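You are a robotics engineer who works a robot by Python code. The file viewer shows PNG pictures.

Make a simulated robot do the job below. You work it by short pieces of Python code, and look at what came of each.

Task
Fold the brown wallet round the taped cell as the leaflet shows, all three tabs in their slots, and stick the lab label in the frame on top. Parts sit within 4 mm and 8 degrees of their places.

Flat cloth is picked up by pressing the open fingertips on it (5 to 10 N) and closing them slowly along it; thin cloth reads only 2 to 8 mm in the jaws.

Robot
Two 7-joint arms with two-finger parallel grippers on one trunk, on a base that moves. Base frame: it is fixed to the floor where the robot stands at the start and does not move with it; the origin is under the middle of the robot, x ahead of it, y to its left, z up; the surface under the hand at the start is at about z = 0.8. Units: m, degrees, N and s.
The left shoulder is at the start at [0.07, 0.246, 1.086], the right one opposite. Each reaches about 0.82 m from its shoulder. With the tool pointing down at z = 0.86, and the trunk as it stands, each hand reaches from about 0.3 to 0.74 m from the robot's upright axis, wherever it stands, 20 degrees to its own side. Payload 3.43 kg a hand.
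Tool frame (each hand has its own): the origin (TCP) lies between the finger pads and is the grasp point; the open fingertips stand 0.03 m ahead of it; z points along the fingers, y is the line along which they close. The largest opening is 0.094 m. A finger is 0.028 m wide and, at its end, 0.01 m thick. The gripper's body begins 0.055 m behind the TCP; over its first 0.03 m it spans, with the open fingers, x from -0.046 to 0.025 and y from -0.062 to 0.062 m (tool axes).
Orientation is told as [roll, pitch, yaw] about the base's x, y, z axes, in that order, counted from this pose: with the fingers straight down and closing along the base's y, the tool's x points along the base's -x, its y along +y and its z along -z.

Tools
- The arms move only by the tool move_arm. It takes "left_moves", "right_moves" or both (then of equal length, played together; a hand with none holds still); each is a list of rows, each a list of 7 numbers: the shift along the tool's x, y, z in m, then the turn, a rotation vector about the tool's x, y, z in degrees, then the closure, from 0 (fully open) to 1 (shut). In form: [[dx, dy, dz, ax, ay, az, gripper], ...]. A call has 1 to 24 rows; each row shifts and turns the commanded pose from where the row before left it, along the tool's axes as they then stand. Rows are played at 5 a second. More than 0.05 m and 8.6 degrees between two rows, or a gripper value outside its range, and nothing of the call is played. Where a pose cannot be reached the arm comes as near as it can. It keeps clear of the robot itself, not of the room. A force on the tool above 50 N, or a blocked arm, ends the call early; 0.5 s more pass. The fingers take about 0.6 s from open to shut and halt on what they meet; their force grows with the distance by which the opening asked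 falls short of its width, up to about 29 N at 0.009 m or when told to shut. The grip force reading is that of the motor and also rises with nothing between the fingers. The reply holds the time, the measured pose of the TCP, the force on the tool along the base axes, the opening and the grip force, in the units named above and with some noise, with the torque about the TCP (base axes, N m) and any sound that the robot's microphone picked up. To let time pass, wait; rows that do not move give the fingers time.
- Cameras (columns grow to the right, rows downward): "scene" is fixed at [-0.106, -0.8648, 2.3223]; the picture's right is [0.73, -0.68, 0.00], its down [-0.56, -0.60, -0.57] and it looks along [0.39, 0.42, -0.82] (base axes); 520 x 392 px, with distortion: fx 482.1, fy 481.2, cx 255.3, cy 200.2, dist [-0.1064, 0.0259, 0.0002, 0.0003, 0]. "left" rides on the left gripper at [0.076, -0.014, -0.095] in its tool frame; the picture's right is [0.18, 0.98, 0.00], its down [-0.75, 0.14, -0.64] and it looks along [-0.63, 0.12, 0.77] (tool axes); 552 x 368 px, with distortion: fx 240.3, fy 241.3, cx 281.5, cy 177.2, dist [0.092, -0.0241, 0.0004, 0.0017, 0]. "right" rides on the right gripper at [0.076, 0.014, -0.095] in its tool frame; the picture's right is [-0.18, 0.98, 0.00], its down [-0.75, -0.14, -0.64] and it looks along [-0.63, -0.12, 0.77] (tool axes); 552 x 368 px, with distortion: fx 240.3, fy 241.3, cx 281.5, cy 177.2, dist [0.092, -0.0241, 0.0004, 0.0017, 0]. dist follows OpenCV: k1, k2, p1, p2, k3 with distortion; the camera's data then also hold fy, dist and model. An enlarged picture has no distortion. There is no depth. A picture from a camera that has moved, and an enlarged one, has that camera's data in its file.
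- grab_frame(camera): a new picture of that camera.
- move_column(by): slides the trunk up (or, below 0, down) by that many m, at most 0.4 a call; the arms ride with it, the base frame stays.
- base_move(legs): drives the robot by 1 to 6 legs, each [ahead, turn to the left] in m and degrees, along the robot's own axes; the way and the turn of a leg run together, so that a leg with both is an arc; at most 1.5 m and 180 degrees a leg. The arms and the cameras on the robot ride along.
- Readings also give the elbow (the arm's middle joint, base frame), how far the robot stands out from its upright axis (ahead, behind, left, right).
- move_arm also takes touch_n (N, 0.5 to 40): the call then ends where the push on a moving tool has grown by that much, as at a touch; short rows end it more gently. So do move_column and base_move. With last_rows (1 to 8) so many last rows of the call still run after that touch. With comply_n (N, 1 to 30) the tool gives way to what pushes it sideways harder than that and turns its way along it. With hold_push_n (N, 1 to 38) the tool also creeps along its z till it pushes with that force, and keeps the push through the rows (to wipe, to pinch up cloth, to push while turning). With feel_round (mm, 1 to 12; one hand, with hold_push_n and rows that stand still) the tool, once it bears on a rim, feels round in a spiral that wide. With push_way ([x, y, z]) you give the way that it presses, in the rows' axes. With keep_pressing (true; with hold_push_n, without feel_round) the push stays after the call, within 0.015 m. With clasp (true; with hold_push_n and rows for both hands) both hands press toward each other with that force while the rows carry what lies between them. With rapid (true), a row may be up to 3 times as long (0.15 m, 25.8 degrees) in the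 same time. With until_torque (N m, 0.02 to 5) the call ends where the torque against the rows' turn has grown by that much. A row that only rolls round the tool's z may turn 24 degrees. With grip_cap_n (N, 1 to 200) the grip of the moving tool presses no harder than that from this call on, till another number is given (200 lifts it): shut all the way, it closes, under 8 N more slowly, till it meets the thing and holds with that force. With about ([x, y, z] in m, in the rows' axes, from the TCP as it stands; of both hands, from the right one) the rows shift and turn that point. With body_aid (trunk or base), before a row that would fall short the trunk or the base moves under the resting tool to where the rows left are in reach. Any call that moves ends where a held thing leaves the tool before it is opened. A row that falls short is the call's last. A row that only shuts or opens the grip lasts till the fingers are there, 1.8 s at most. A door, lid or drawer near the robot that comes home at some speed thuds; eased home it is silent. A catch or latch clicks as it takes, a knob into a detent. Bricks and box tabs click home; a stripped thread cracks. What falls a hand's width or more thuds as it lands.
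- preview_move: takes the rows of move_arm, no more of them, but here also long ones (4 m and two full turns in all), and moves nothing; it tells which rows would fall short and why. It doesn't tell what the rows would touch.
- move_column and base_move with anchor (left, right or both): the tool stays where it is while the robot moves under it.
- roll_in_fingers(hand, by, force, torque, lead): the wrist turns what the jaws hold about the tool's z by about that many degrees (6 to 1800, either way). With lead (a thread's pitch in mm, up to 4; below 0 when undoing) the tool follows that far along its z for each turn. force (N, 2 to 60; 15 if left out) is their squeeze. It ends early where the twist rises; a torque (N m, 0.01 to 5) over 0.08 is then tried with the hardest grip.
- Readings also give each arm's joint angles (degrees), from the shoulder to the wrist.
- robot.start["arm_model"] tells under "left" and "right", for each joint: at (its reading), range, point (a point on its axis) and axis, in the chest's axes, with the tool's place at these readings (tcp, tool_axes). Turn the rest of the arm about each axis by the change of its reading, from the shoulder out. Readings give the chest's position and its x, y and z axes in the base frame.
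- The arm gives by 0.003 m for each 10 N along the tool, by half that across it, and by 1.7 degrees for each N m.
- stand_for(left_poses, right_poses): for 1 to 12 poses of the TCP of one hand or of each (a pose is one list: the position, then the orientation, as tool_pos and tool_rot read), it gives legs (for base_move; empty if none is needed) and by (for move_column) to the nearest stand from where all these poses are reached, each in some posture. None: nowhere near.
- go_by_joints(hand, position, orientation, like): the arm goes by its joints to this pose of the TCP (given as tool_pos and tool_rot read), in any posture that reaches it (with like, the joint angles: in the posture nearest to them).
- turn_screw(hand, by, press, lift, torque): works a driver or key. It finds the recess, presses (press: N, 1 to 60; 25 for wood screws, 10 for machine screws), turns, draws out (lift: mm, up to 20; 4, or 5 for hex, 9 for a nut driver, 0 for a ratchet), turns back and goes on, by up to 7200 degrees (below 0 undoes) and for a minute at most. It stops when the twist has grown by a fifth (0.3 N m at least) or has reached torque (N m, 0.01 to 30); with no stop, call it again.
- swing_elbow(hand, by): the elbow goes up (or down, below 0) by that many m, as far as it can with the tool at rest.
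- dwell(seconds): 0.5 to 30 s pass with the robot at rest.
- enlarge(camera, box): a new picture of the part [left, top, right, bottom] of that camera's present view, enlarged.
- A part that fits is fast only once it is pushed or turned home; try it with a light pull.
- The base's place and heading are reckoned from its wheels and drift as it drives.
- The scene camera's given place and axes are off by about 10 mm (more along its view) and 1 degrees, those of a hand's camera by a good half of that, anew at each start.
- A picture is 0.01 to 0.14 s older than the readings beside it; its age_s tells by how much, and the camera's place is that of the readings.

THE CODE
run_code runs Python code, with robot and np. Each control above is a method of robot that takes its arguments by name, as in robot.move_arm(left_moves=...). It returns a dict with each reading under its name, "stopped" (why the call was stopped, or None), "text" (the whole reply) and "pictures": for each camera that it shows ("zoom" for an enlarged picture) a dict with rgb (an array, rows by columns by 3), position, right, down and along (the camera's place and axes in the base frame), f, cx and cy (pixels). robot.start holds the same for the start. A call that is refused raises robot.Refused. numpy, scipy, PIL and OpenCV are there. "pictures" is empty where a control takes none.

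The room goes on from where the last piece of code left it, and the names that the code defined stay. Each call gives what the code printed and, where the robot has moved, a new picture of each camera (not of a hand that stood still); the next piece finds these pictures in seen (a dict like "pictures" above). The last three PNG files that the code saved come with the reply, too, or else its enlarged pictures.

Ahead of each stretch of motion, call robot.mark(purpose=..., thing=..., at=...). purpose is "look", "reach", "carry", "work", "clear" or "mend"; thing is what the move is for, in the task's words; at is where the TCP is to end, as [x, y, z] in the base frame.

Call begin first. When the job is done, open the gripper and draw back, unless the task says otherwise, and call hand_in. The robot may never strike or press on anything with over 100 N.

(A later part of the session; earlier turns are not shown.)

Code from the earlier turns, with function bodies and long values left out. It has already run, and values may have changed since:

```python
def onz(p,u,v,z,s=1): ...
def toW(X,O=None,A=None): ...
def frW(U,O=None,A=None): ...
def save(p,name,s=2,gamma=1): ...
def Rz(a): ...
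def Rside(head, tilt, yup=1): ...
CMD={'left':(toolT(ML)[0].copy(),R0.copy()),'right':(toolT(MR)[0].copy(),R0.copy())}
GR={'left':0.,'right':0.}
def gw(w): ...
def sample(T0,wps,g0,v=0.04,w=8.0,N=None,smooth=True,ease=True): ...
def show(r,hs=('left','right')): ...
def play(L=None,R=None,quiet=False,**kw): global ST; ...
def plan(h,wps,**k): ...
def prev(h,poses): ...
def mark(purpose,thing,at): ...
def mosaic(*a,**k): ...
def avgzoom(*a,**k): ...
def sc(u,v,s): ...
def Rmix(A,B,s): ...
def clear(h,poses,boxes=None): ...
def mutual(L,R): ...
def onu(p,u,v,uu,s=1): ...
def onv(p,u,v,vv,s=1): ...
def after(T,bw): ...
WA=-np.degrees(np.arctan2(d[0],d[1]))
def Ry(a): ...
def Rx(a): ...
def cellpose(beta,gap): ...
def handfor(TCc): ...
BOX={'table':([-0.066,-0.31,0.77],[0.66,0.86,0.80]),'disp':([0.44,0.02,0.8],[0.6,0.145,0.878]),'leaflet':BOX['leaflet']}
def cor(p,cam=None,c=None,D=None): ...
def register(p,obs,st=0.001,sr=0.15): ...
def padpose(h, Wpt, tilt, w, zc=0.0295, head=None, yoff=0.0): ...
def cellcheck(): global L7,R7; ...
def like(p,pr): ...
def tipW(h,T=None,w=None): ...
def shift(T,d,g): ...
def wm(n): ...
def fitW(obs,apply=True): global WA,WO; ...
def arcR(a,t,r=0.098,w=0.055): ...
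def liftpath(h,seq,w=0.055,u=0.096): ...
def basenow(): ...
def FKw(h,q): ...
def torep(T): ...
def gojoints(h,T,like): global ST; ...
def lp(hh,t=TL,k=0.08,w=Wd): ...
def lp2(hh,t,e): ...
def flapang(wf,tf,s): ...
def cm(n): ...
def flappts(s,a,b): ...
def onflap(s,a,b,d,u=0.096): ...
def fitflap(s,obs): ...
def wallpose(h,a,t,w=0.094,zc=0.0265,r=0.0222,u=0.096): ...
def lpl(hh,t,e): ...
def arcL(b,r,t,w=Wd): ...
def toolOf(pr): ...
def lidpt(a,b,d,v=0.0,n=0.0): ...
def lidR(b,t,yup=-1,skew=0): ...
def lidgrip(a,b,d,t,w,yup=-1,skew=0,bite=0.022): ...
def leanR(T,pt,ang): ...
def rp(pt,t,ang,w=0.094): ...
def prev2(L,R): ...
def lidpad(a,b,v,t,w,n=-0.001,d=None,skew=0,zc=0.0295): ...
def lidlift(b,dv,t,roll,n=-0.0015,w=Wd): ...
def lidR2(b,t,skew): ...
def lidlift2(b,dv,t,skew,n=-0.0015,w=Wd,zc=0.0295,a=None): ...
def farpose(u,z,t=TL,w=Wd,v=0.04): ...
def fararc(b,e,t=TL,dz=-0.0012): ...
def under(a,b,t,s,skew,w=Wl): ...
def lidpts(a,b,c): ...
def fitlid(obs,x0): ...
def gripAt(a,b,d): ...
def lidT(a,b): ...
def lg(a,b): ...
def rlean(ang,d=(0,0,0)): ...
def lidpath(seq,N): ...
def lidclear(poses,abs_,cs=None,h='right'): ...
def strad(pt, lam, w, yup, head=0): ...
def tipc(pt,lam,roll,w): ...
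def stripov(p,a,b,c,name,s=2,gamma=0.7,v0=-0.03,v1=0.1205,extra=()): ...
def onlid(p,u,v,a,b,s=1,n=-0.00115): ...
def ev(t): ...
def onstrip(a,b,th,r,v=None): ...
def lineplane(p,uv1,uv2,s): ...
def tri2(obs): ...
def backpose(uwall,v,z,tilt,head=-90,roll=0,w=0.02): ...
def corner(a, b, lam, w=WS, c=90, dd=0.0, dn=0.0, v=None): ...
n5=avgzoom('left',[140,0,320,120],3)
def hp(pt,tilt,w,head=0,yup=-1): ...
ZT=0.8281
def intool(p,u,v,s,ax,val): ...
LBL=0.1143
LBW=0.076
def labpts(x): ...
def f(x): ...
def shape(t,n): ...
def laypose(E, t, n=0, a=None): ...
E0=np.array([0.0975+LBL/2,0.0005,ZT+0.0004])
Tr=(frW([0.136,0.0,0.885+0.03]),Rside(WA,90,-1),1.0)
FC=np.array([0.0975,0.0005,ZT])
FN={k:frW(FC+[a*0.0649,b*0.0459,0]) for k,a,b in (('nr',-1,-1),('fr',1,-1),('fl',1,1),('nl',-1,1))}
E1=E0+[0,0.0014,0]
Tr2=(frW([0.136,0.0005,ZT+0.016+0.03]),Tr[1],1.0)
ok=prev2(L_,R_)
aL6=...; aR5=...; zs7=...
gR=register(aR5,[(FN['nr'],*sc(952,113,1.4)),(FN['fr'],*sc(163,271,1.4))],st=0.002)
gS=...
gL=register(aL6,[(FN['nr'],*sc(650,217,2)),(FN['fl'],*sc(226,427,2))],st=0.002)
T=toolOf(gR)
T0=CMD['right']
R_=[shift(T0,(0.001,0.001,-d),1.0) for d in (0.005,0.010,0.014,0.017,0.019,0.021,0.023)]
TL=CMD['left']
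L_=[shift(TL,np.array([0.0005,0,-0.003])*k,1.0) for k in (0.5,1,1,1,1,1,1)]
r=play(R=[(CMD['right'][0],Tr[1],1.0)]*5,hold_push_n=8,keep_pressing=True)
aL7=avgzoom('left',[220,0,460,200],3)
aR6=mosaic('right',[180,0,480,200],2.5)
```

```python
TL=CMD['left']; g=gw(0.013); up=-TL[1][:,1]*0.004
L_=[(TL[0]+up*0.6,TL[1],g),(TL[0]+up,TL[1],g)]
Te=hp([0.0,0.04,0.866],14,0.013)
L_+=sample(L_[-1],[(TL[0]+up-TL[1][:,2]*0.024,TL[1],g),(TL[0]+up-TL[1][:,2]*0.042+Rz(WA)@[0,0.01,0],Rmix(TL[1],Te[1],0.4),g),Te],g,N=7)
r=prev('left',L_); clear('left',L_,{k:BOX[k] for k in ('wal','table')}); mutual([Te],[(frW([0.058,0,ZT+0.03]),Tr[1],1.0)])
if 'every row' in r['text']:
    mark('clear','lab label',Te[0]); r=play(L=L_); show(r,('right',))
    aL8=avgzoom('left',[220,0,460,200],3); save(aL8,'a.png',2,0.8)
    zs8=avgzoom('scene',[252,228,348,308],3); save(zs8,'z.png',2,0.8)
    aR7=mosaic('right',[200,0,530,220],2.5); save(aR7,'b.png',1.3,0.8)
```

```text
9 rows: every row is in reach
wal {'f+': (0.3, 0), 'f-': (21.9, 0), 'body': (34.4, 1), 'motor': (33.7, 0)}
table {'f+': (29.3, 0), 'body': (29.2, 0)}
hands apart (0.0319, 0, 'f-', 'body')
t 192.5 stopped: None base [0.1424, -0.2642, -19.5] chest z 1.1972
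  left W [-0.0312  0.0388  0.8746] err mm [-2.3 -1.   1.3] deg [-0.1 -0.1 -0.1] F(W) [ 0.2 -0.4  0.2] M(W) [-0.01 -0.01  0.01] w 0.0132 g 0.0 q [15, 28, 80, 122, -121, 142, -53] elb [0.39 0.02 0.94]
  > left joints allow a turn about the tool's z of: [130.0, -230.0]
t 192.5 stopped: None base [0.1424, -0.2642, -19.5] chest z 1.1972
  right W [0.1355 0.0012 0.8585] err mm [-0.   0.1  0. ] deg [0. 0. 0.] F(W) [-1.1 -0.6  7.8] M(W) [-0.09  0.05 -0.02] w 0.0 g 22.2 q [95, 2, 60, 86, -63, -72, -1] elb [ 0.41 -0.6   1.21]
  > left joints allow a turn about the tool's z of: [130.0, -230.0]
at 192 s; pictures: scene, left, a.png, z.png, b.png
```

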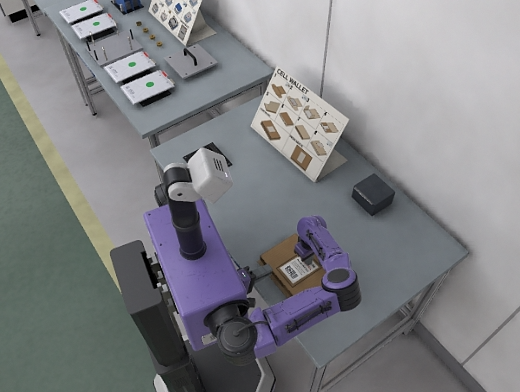

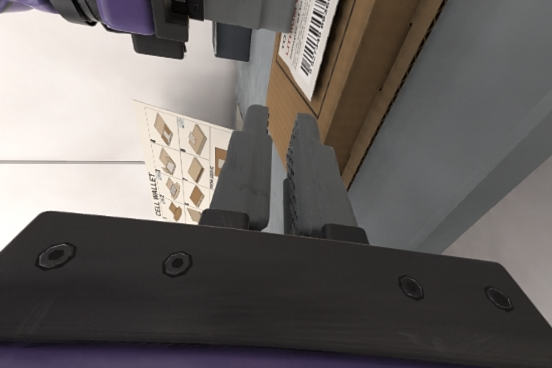

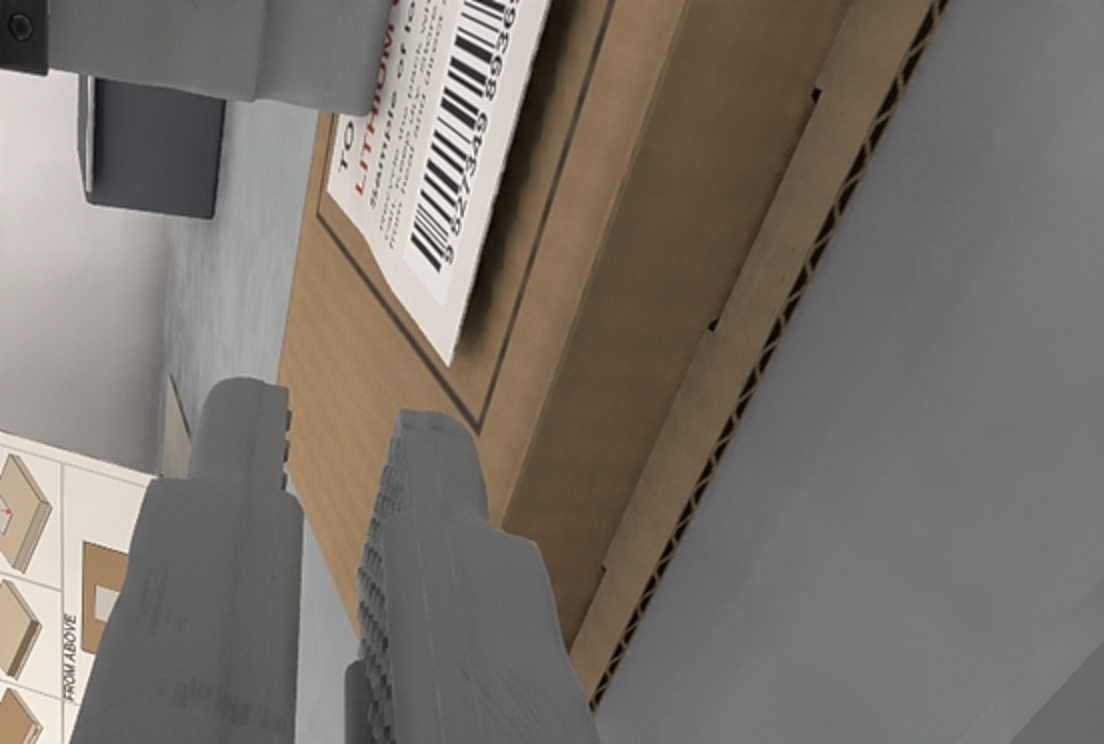

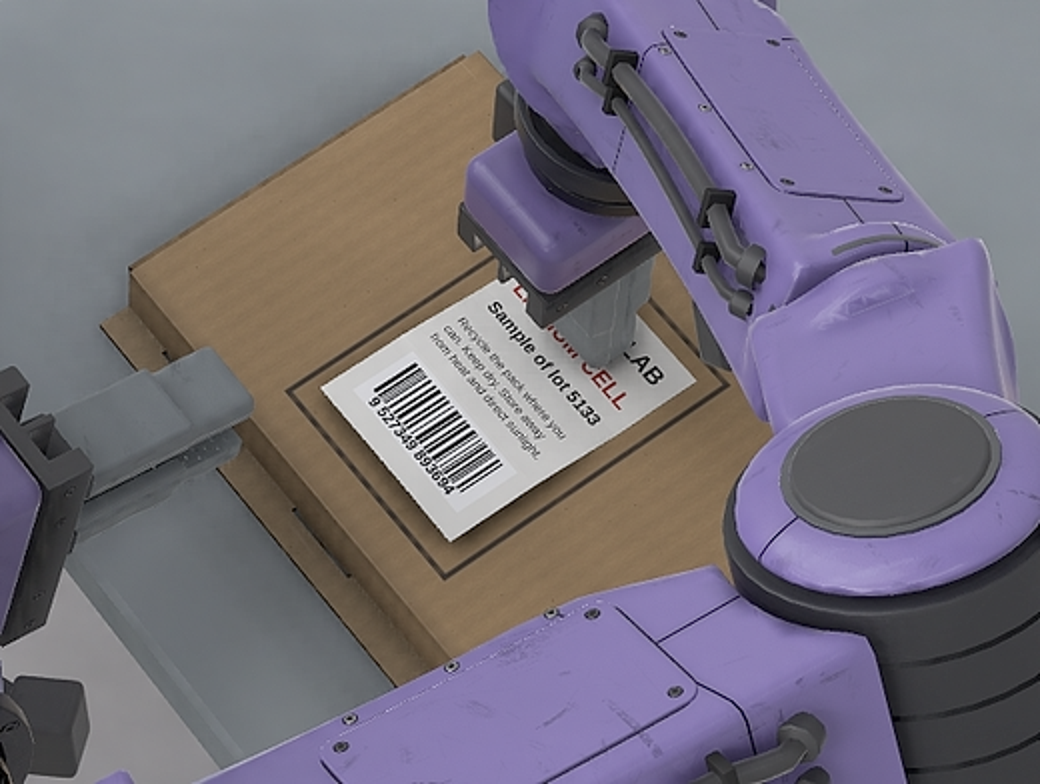

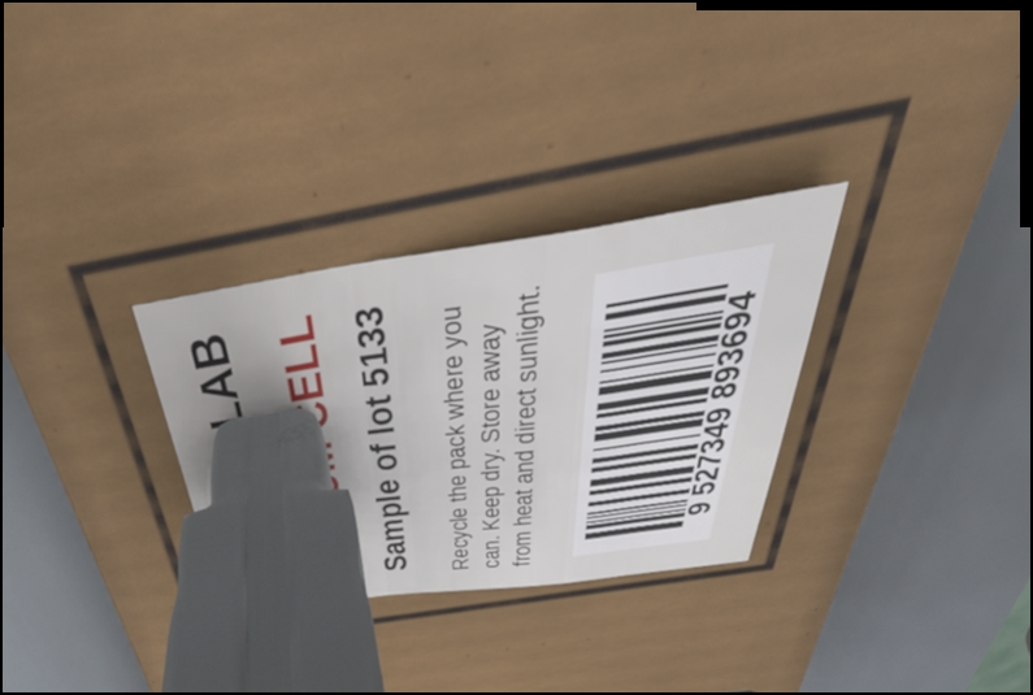

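```python
def dab(u,v=0.0005,n=8):
    T0=CMD['right']; p0=toW(T0[0]); zc=0.8594
    R_=[(frW([p0[0],p0[1],zc+0.005]),Tr[1],1.0),(frW([p0[0]*0.65+u*0.35,p0[1]*0.65+v*0.35,zc+0.013]),Tr[1],1.0),(frW([p0[0]*0.15+u*0.85,p0[1]*0.15+v*0.85,zc+0.013]),Tr[1],1.0),(frW([u,v,zc+0.007]),Tr[1],1.0),(frW([u,v,zc+0.003]),Tr[1],1.0)]
    mark('work','lab label',frW([u,v,zc])); play(R=R_)
    return play(R=[R_[-1]]*6,hold_push_n=n)
r=dab(0.0975)
aL9=avgzoom('left',[220,0,460,200],3); save(aL9,'a.png',2,0.8)
aR8=mosaic('right',[130,0,460,220],2.5); save(aR8,'b.png',1.3,0.8)
```

```text
t 193.8 stopped: None base [0.1424, -0.2642, -19.5] chest z 1.1974
  right W [0.0985 0.0011 0.8595] err mm [ 1.   0.4 -2.9] deg [-0.1  0.2 -0.3] F(W) [0.  0.  0.5] M(W) [-0.03  0.02 -0.02] w 0.0 g 22.4 q [97, 4, 59, 94, -65, -70, 5] elb [ 0.4  -0.61  1.22]
  > right joints allow a turn about the tool's z of: [190.0, -180.0]
t 195.2 stopped: None base [0.1424, -0.2642, -19.5] chest z 1.1975
  right W [0.0985 0.0012 0.8593] err mm [0. 0. 0.] deg [0. 0. 0.] F(W) [-1.6 -1.9  7.9] M(W) [-0.03 -0.02  0.01] w 0.0 g 23.1 q [97, 4, 59, 94, -65, -69, 5] elb [ 0.4  -0.61  1.22]
  > right joints allow a turn about the tool's z of: [190.0, -180.0]
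at 195 s; pictures: scene, right, a.png, b.png
```

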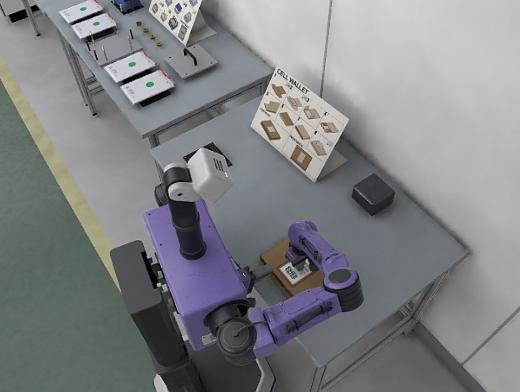

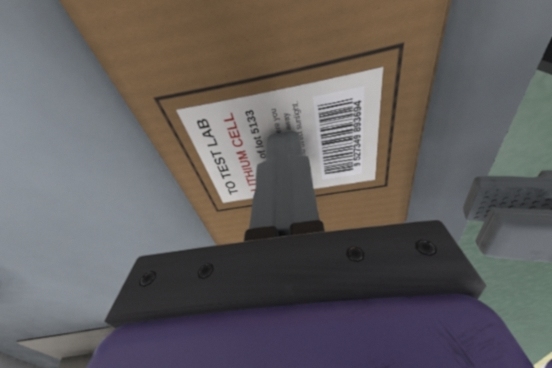

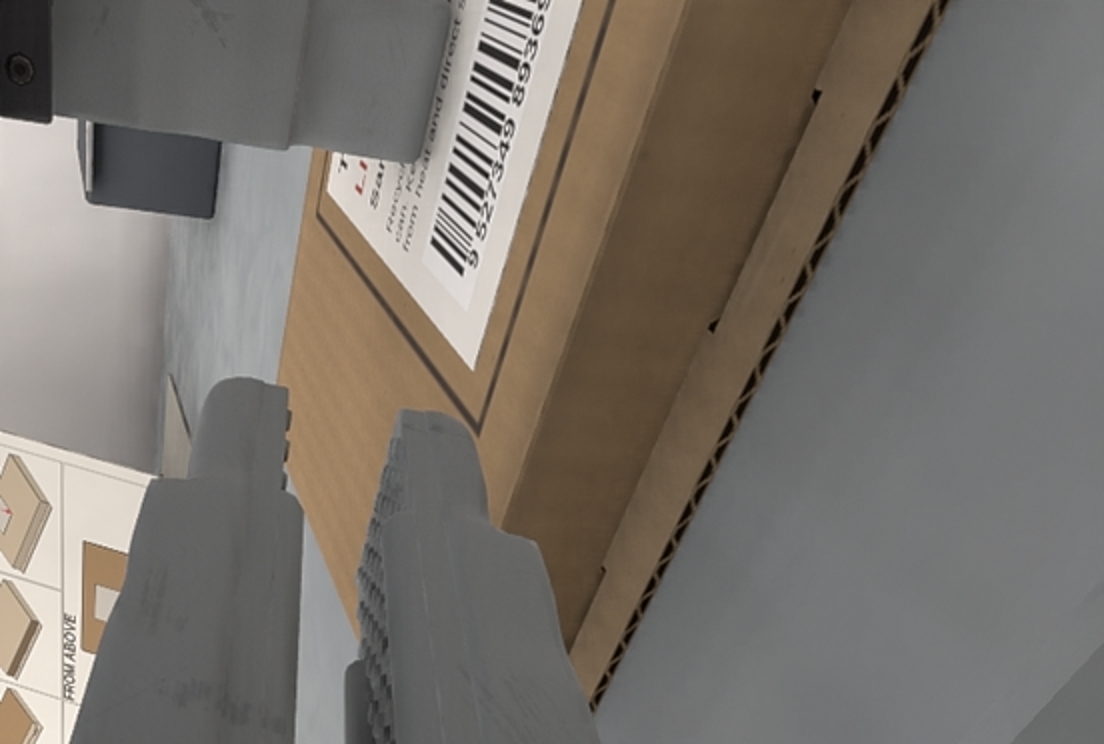

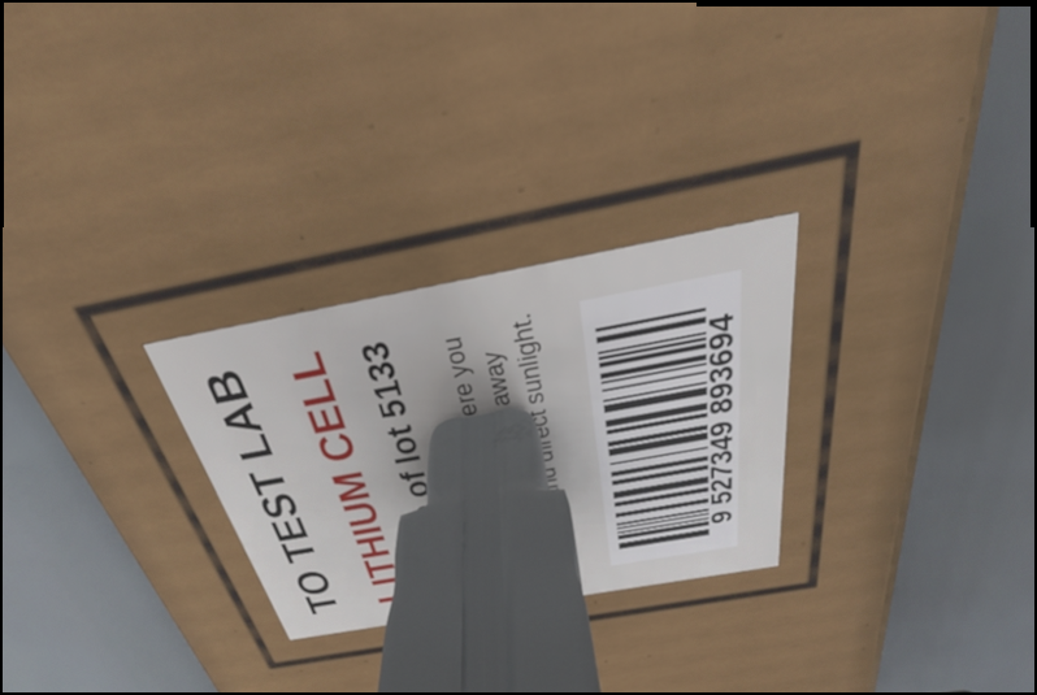

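```python
CMD['right']=(CMD['right'][0]-[0,0,0.0018],CMD['right'][1])
r=dab(0.058,0.0,9)
aL10=avgzoom('left',[220,0,460,200],3); save(aL10,'a.png',2,0.8)
```

```text
t 196.6 stopped: None base [0.1424, -0.2642, -19.5] chest z 1.197
  right W [0.0569 0.0002 0.8609] err mm [-1.1  0.4 -1.5] deg [0.  0.1 0.1] F(W) [ 0.8  0.4 -0.1] M(W) [-0.02 -0.   -0.02] w 0.0 g 22.7 q [100, 5, 57, 104, -69, -67, 12] elb [ 0.4  -0.62  1.23]
  > right joints allow a turn about the tool's z of: [180.0, -190.0]
t 197.9 stopped: None base [0.1424, -0.2642, -19.5] chest z 1.1961
  right W [ 0.0569 -0.0019  0.8578] err mm [0. 0. 0.] deg [0. 0. 0.] F(W) [ 0.  -1.   8.2] M(W) [-0.    0.02  0.01] w 0.0 g 23.1 q [100, 5, 57, 104, -69, -67, 12] elb [ 0.4  -0.62  1.23]
  > right joints allow a turn about the tool's z of: [180.0, -190.0]
at 198 s; pictures: scene, right, a.png
```

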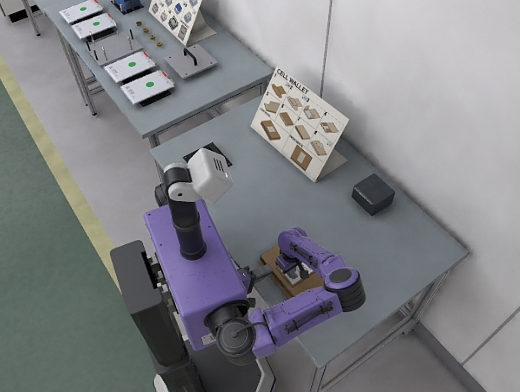

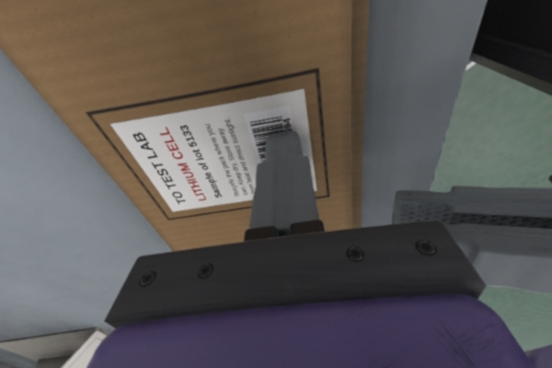

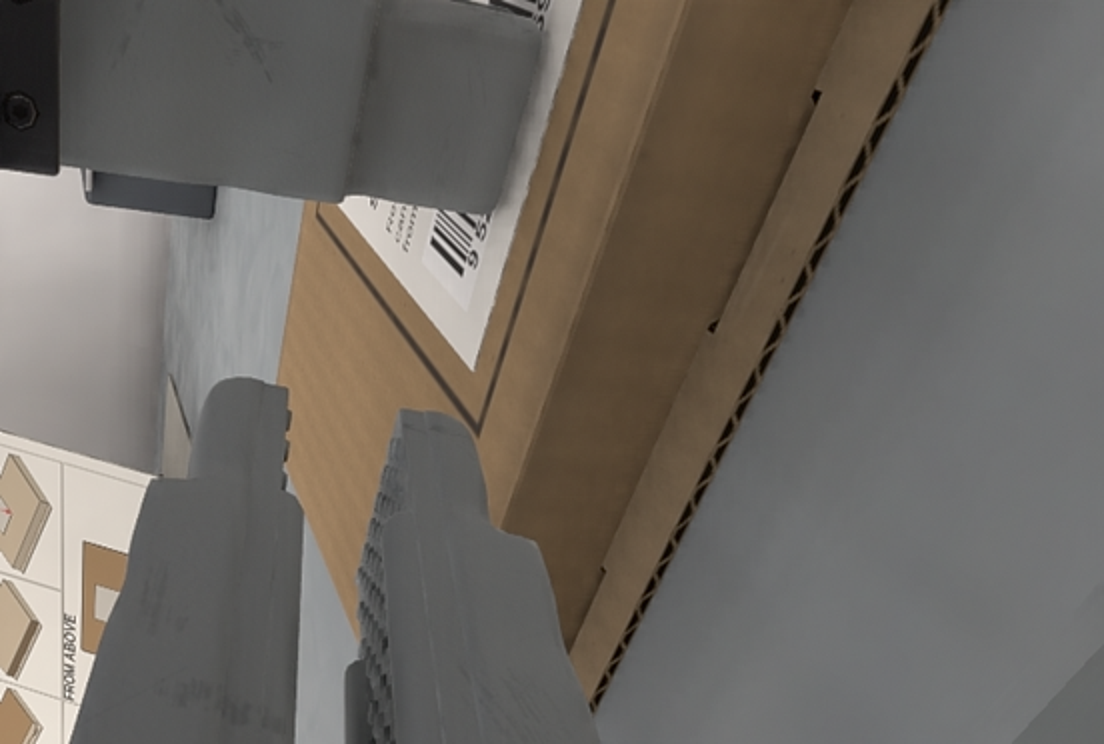

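```python
T0=CMD['right']; Tc=(frW([0.05,-0.16,0.975]),Tr[1],0.0)
R_=plan('right',[(T0[0]+[0,0,0.025],Tr[1],1.0),(frW([0.055,-0.05,0.935]),Tr[1],0.4),Tc],v=0.03)
r=prev('right',R_); mutual([CMD['left']+(GR['left'],)]*len(R_),R_); print([round(p[2],2) for p in R_])
if 'every row' in r['text']:
    mark('clear','labelled wallet',Tc[0]); r=play(R=R_)
    aL11=avgzoom('left',[220,0,460,200],3); save(aL11,'a.png',2,0.8)
    zs9=avgzoom('scene',[252,228,348,308],3); save(zs9,'z.png',2,0.8)
    aR9=mosaic('right',[130,10,400,210],3); save(aR9,'b.png',1.4,0.7)
```

```text
10 rows: every row is in reach
hands apart (0.0387, 1, 'f-', 'f+')
[1.0, 0.96, 0.73, 0.54, 0.36, 0.27, 0.18, 0.09, 0.03, 0.0]
t 200.4 stopped: None base [0.1424, -0.2642, -19.5] chest z 1.1969
  right W [ 0.0486 -0.1607  0.9725] err mm [-1.5 -0.5 -2.5] deg [ 0.1 -0.2  0.3] F(W) [-0.8 -0.2  0.3] M(W) [0.01 0.   0.01] w 0.094 g 0.0 q [118, 40, 56, 125, -58, -77, -3] elb [ 0.28 -0.75  1.3 ]
  > right joints allow a turn about the tool's z of: [250.0, -180.0]
at 200 s; pictures: scene, right, a.png, z.png, b.png
```

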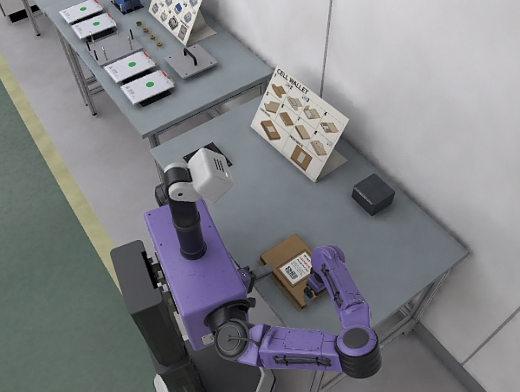

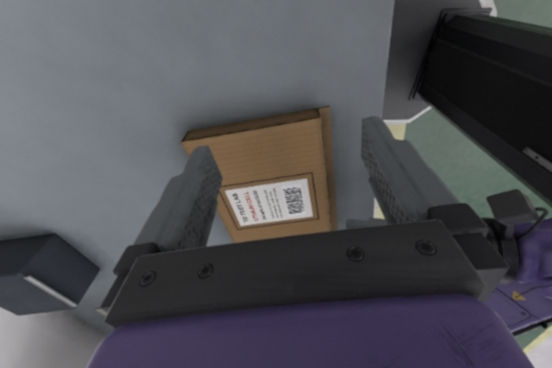

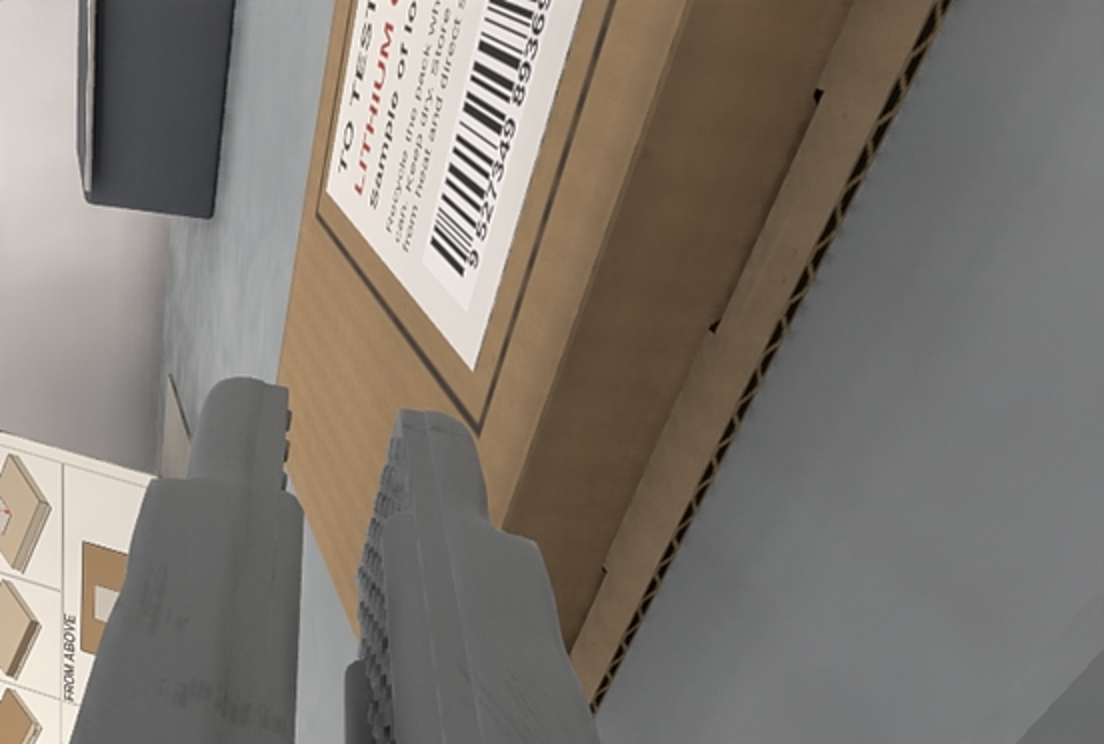

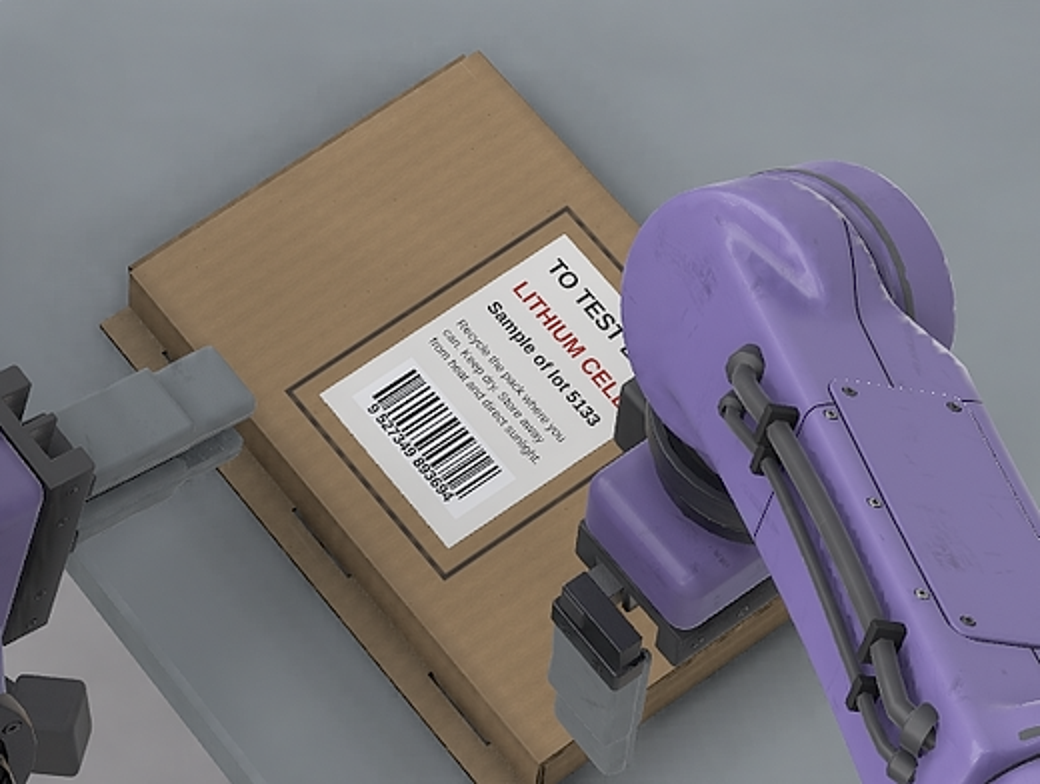

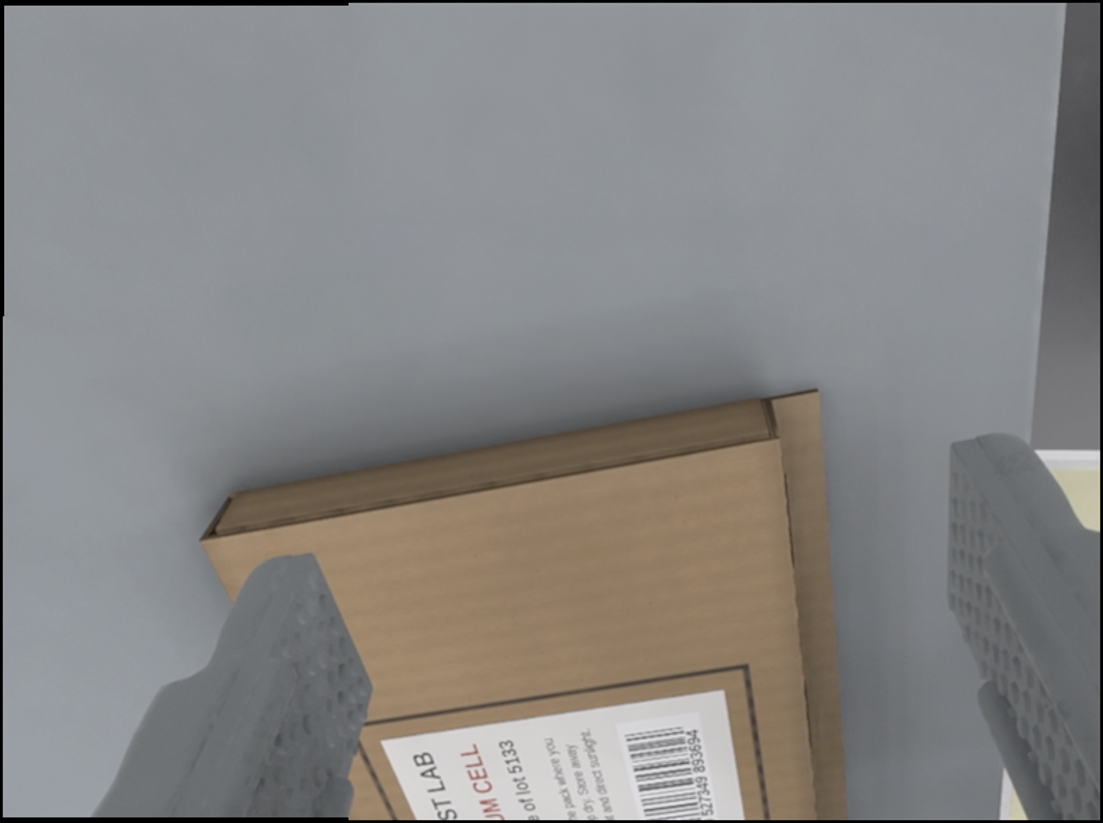

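```python
q=cor(aR8)
F_={k:toW(onz(q,u,v,ZT,1.3)) for k,(u,v) in dict(nr=(853,149),fr=(83,312),fl=(273,665),nl=(813,584)).items()}
L__={k:toW(onz(q,u,v,ZT+0.0004,1.3)) for k,(u,v) in dict(nr=(799,212),fr=(143,345),fl=(290,640),nl=(778,566)).items()}
print('label centre - frame centre mm',((np.mean(list(L__.values()),0)-np.mean(list(F_.values()),0))*1000).round(1))
ang=lambda D:np.degrees(np.arctan2(*((D['fr']+D['fl']-D['nr']-D['nl'])[[1,0]])))
print('turn',round(ang(L__)-ang(F_),2))
q=cor(n5); B=onv(q,563,45,0.1216,2); T=onu(q,499,358,B[0],2); print(B,T,np.linalg.norm(T-B),'left wall',np.degrees(np.arctan2(T[2]-B[2],T[1]-B[1])))
z=avgzoom('scene',[258,246,274,266],8); save(z,'z.png',2,0.7)
z2=avgzoom('scene',[286,229,304,243],8); save(z2,'z2.png',2,0.7)
a=avgzoom('right',[305,98,341,126],6); save(a,'b.png',2,0.6)
```

```text
label centre - frame centre mm [0.2 0.  0.4]
turn -0.11
[0.176  0.1216 0.803 ] [0.176  0.1252 0.8223] 0.019596546920039867 left wall 79.38684416760577
at 200 s; pictures: z.png, z2.png, b.png
```

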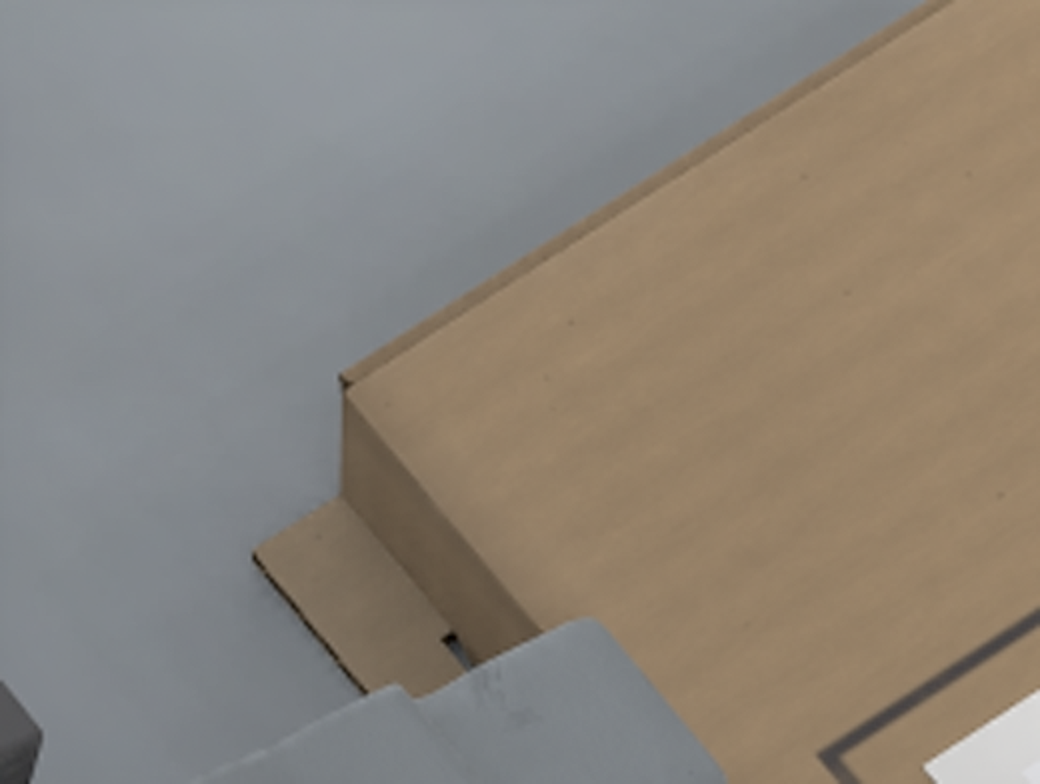

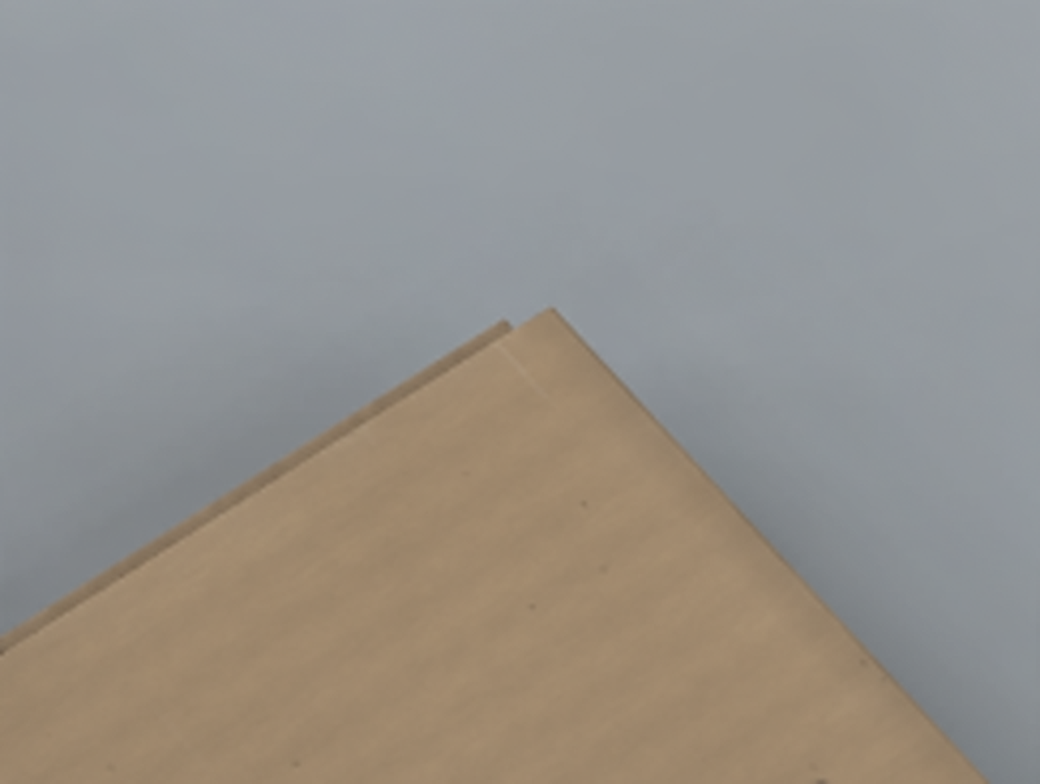

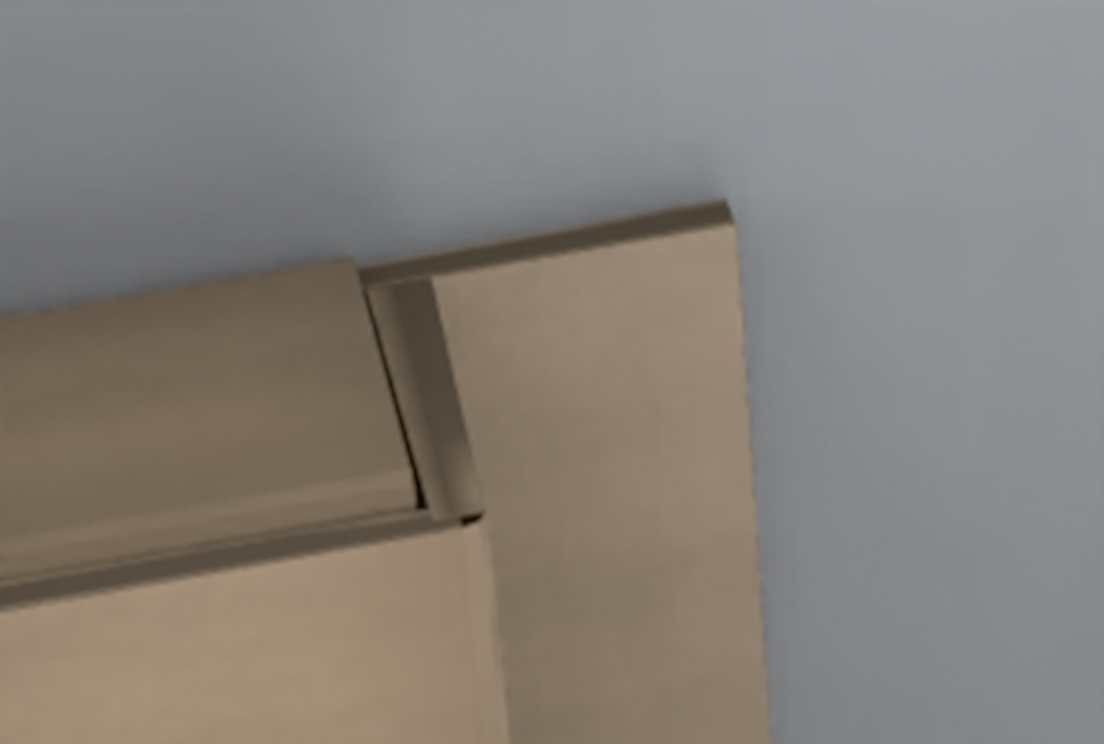

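```python
zA=z; zB=z2
q=cor(a); B=onv(q,355,258,-0.1216,2); C=onv(q,432,277,-0.1205,2); D=onv(q,482,513,-0.1205,2); print('right',B,C,D)
for vv in (-0.1226,-0.1216,-0.1206,-0.1196): print(vv,onv(q,408,468,vv,2))
q=cor(zB); print('lid corner',toW(onz(q,549,310,ZT,2)),'wall top',toW(onz(q,505,320,0.8225,2)))
q=cor(zA); print('lid corner',toW(onz(q,351,393,ZT,2)),'wall top',toW(onz(q,341,375,0.8225,2)))
def wp(u,v,z,w=0.013,head=-40,tilt=25):
    R=Rside(WA+head,tilt,-1); return (frW([u,v,z])-R@[0.013,w/2+0.002,0.029],R,gw(w))
Tn=wp(0.085,0.131,0.8195)
TL=CMD['left']; L_=plan('left',[hp([0.035,0.115,0.866],18,0.013,-18),wp(0.075,0.139,0.835,head=-35,tilt=24),Tn],v=0.025,w=6)
P_=sample(Tn,[wp(0.085,0.1145,0.8195)],Tn[2],N=4)
Tz=hp([0.03,0.22,0.93],25,0.094,-40); Q_=sample(P_[-1],[wp(0.08,0.135,0.826),Tz],Tn[2],v=0.03)
r=prev('left',L_+P_+Q_); clear('left',L_,{k:BOX[k] for k in ('wal','table')}); clear('left',P_,{'lid':([0.013,-0.12,0.8255],[0.18,0.1205,0.8282])}); clear('left',Q_,{k:BOX[k] for k in ('table',)})
```

```text
right [ 0.0191 -0.1216  0.8022] [ 0.0159 -0.1205  0.8031] [ 0.0166 -0.1205  0.8261]
-0.1226 [ 0.0194 -0.1226  0.8252]
-0.1216 [ 0.0192 -0.1216  0.8232]
-0.1206 [ 0.0191 -0.1206  0.8212]
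-0.1196 [ 0.0189 -0.1196  0.8191]
lid corner [0.1792 0.1213 0.8281] wall top [0.1763 0.126  0.8225]
lid corner [0.0159 0.1206 0.8281] wall top [0.0182 0.126  0.8225]
22 rows: left hand would fall short: row 19, 20, 21, 22 (row 19: joint 4 at its end (1 is at the shoulder); short by 0.011 m and 0.0 degrees; the last pose is in reach with the trunk moved by -0.4 m; with body_aid the robot looks for a place from which the rows are in reach)
wal {'f+': (4.1, 9), 'f-': (3.7, 9)}
table {'f+': (11.8, 9), 'f-': (32.7, 9), 'body': (20.1, 9), 'motor': (35.5, 9)}
lid {'f+': (-0.6, 3), 'f-': (4.5, 1)}
table {'f+': (14.1, 0), 'f-': (35.0, 0), 'body': (22.4, 0), 'motor': (37.8, 0)}
at 200 s; pictures: scene
```

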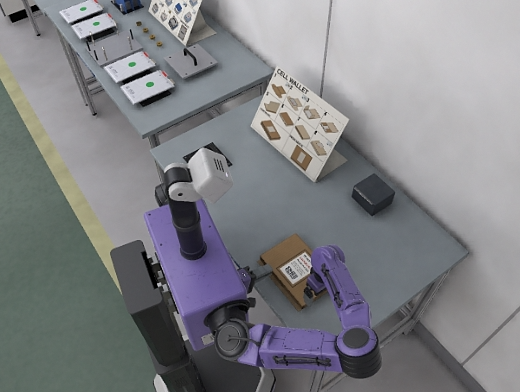

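```python
kw=dict(w=0.02,head=-45,tilt=22)
Tn=wp(0.085,0.132,0.8172,**kw)
L_=plan('left',[hp([0.035,0.115,0.869],17,0.02,-20),wp(0.075,0.140,0.835,0.02,-39,21),Tn],v=0.025,w=6)
P_=[wp(0.085,v,0.8172,**kw) for v in (0.128,0.124,0.121,0.1185,0.117)]
Tz=hp([0.08,0.24,0.91],15,0.094,-45); Q_=sample(P_[-1],[wp(0.08,0.138,0.822,**kw),Tz],Tn[2],v=0.03)
r=prev('left',(L_+P_[-1:]+Q_)); clear('left',L_,{k:BOX[k] for k in ('wal','table')}); clear('left',P_,{'lid':([0.013,-0.12,0.8255],[0.18,0.1205,0.8282])}); clear('left',Q_,{k:BOX[k] for k in ('table',)})
if 'every row' in r['text']:
    mark('reach','left side wall of the wallet',Tn[0]); r=play(L=L_)
    pl=avgzoom('left',[220,20,430,180],3); save(pl,'a.png',2,0.7)
    z=avgzoom('scene',[256,222,310,268],4); save(z,'z.png',2,0.7)
```

```text
18 rows: every row is in reach
wal {'f+': (5.1, 9), 'f-': (8.2, 9)}
table {'f+': (9.4, 9), 'f-': (37.2, 9), 'body': (16.2, 9), 'motor': (32.0, 9)}
lid {'f+': (3.5, 4), 'f-': (9.0, 1)}
table {'f+': (11.2, 0), 'f-': (39.0, 0), 'body': (18.0, 0), 'motor': (33.7, 0)}
t 202.9 stopped: None base [0.1424, -0.2642, -19.5] chest z 1.1969
  left W [0.0789 0.1564 0.8387] err mm [ 0.5 -0.7 -0.5] deg [-0.1  0.1  0.1] F(W) [-0.2  0.1  0.5] M(W) [ 0.01 -0.01  0.02] w 0.0202 g 0.0 q [76, 75, 38, 130, -83, 50, 24] elb [0.46 0.18 1.15]
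  > left joints allow a turn about the tool's z of: [190.0, -140.0]
at 203 s; pictures: scene, left, a.png, z.png
```

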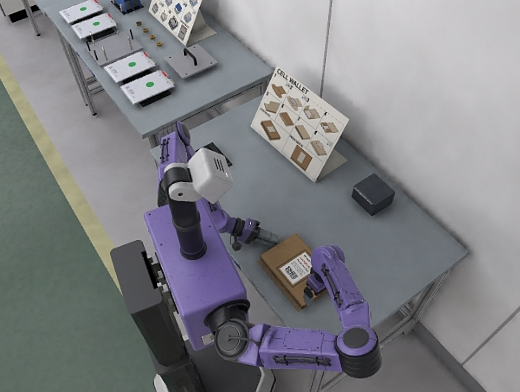

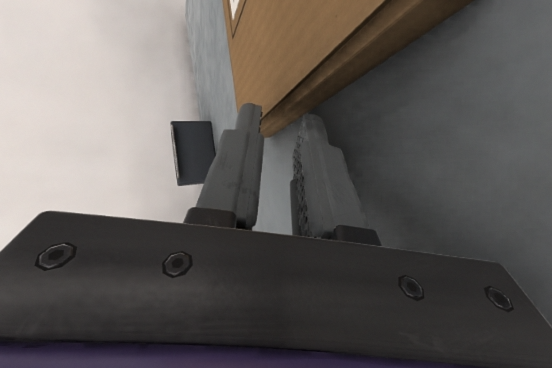

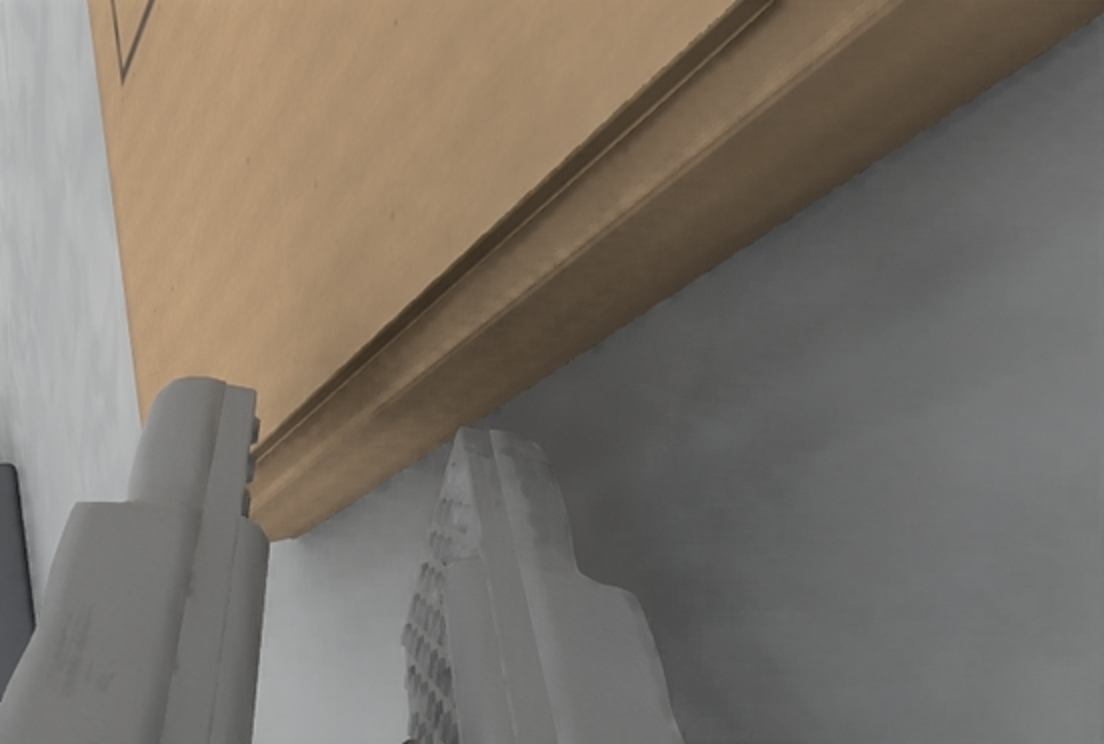

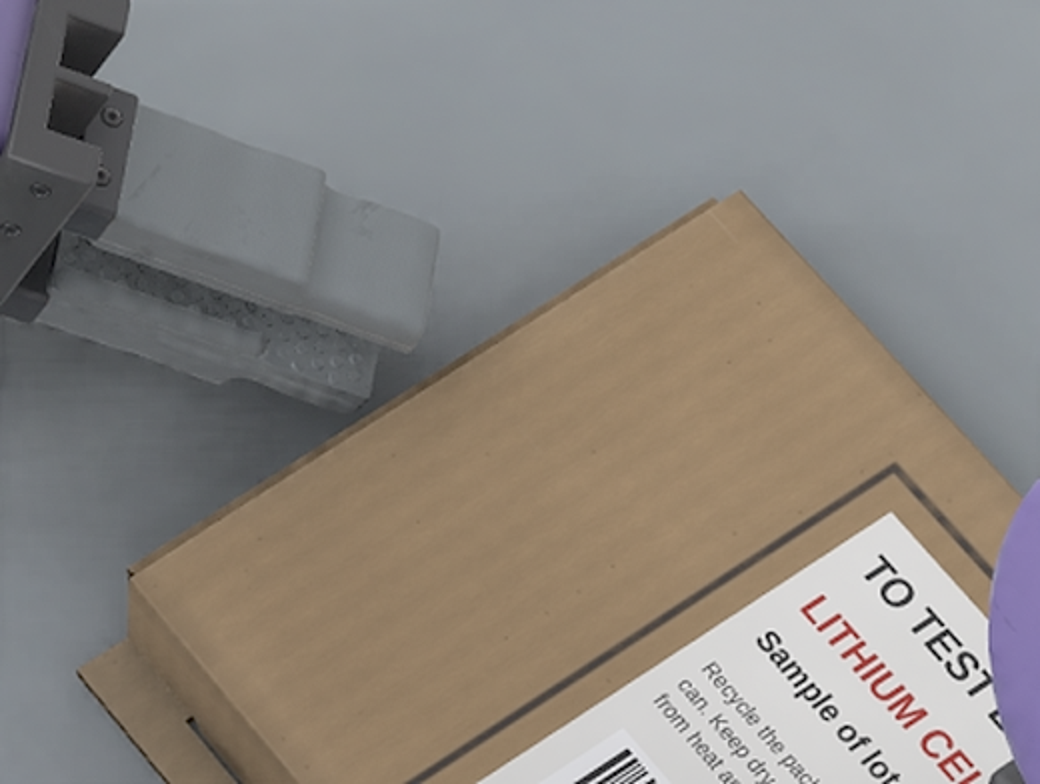

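```python
w0=pl; zw0=z
mark('work','left side wall of the wallet',P_[-1][0]); r=play(L=P_,touch_n=6)
w1=avgzoom('left',[220,20,430,180],3); save(w1,'a.png',2,0.7)
zw1=avgzoom('scene',[256,222,310,268],4); save(zw1,'z.png',2,0.7)
```

```text
t 204.3 stopped: None base [0.1424, -0.2642, -19.5] chest z 1.1969
  left W [0.079  0.1417 0.8399] err mm [ 0.6 -0.4  0.7] deg [-0.  -0.   0.2] F(W) [ 1.   1.8 -0.5] M(W) [ 0.06 -0.    0.04] w 0.0203 g 0.5 q [75, 72, 38, 130, -80, 54, 21] elb [0.47 0.17 1.15]
  > left joints allow a turn about the tool's z of: [190.0, -150.0]
at 204 s; pictures: scene, left, a.png, z.png
```

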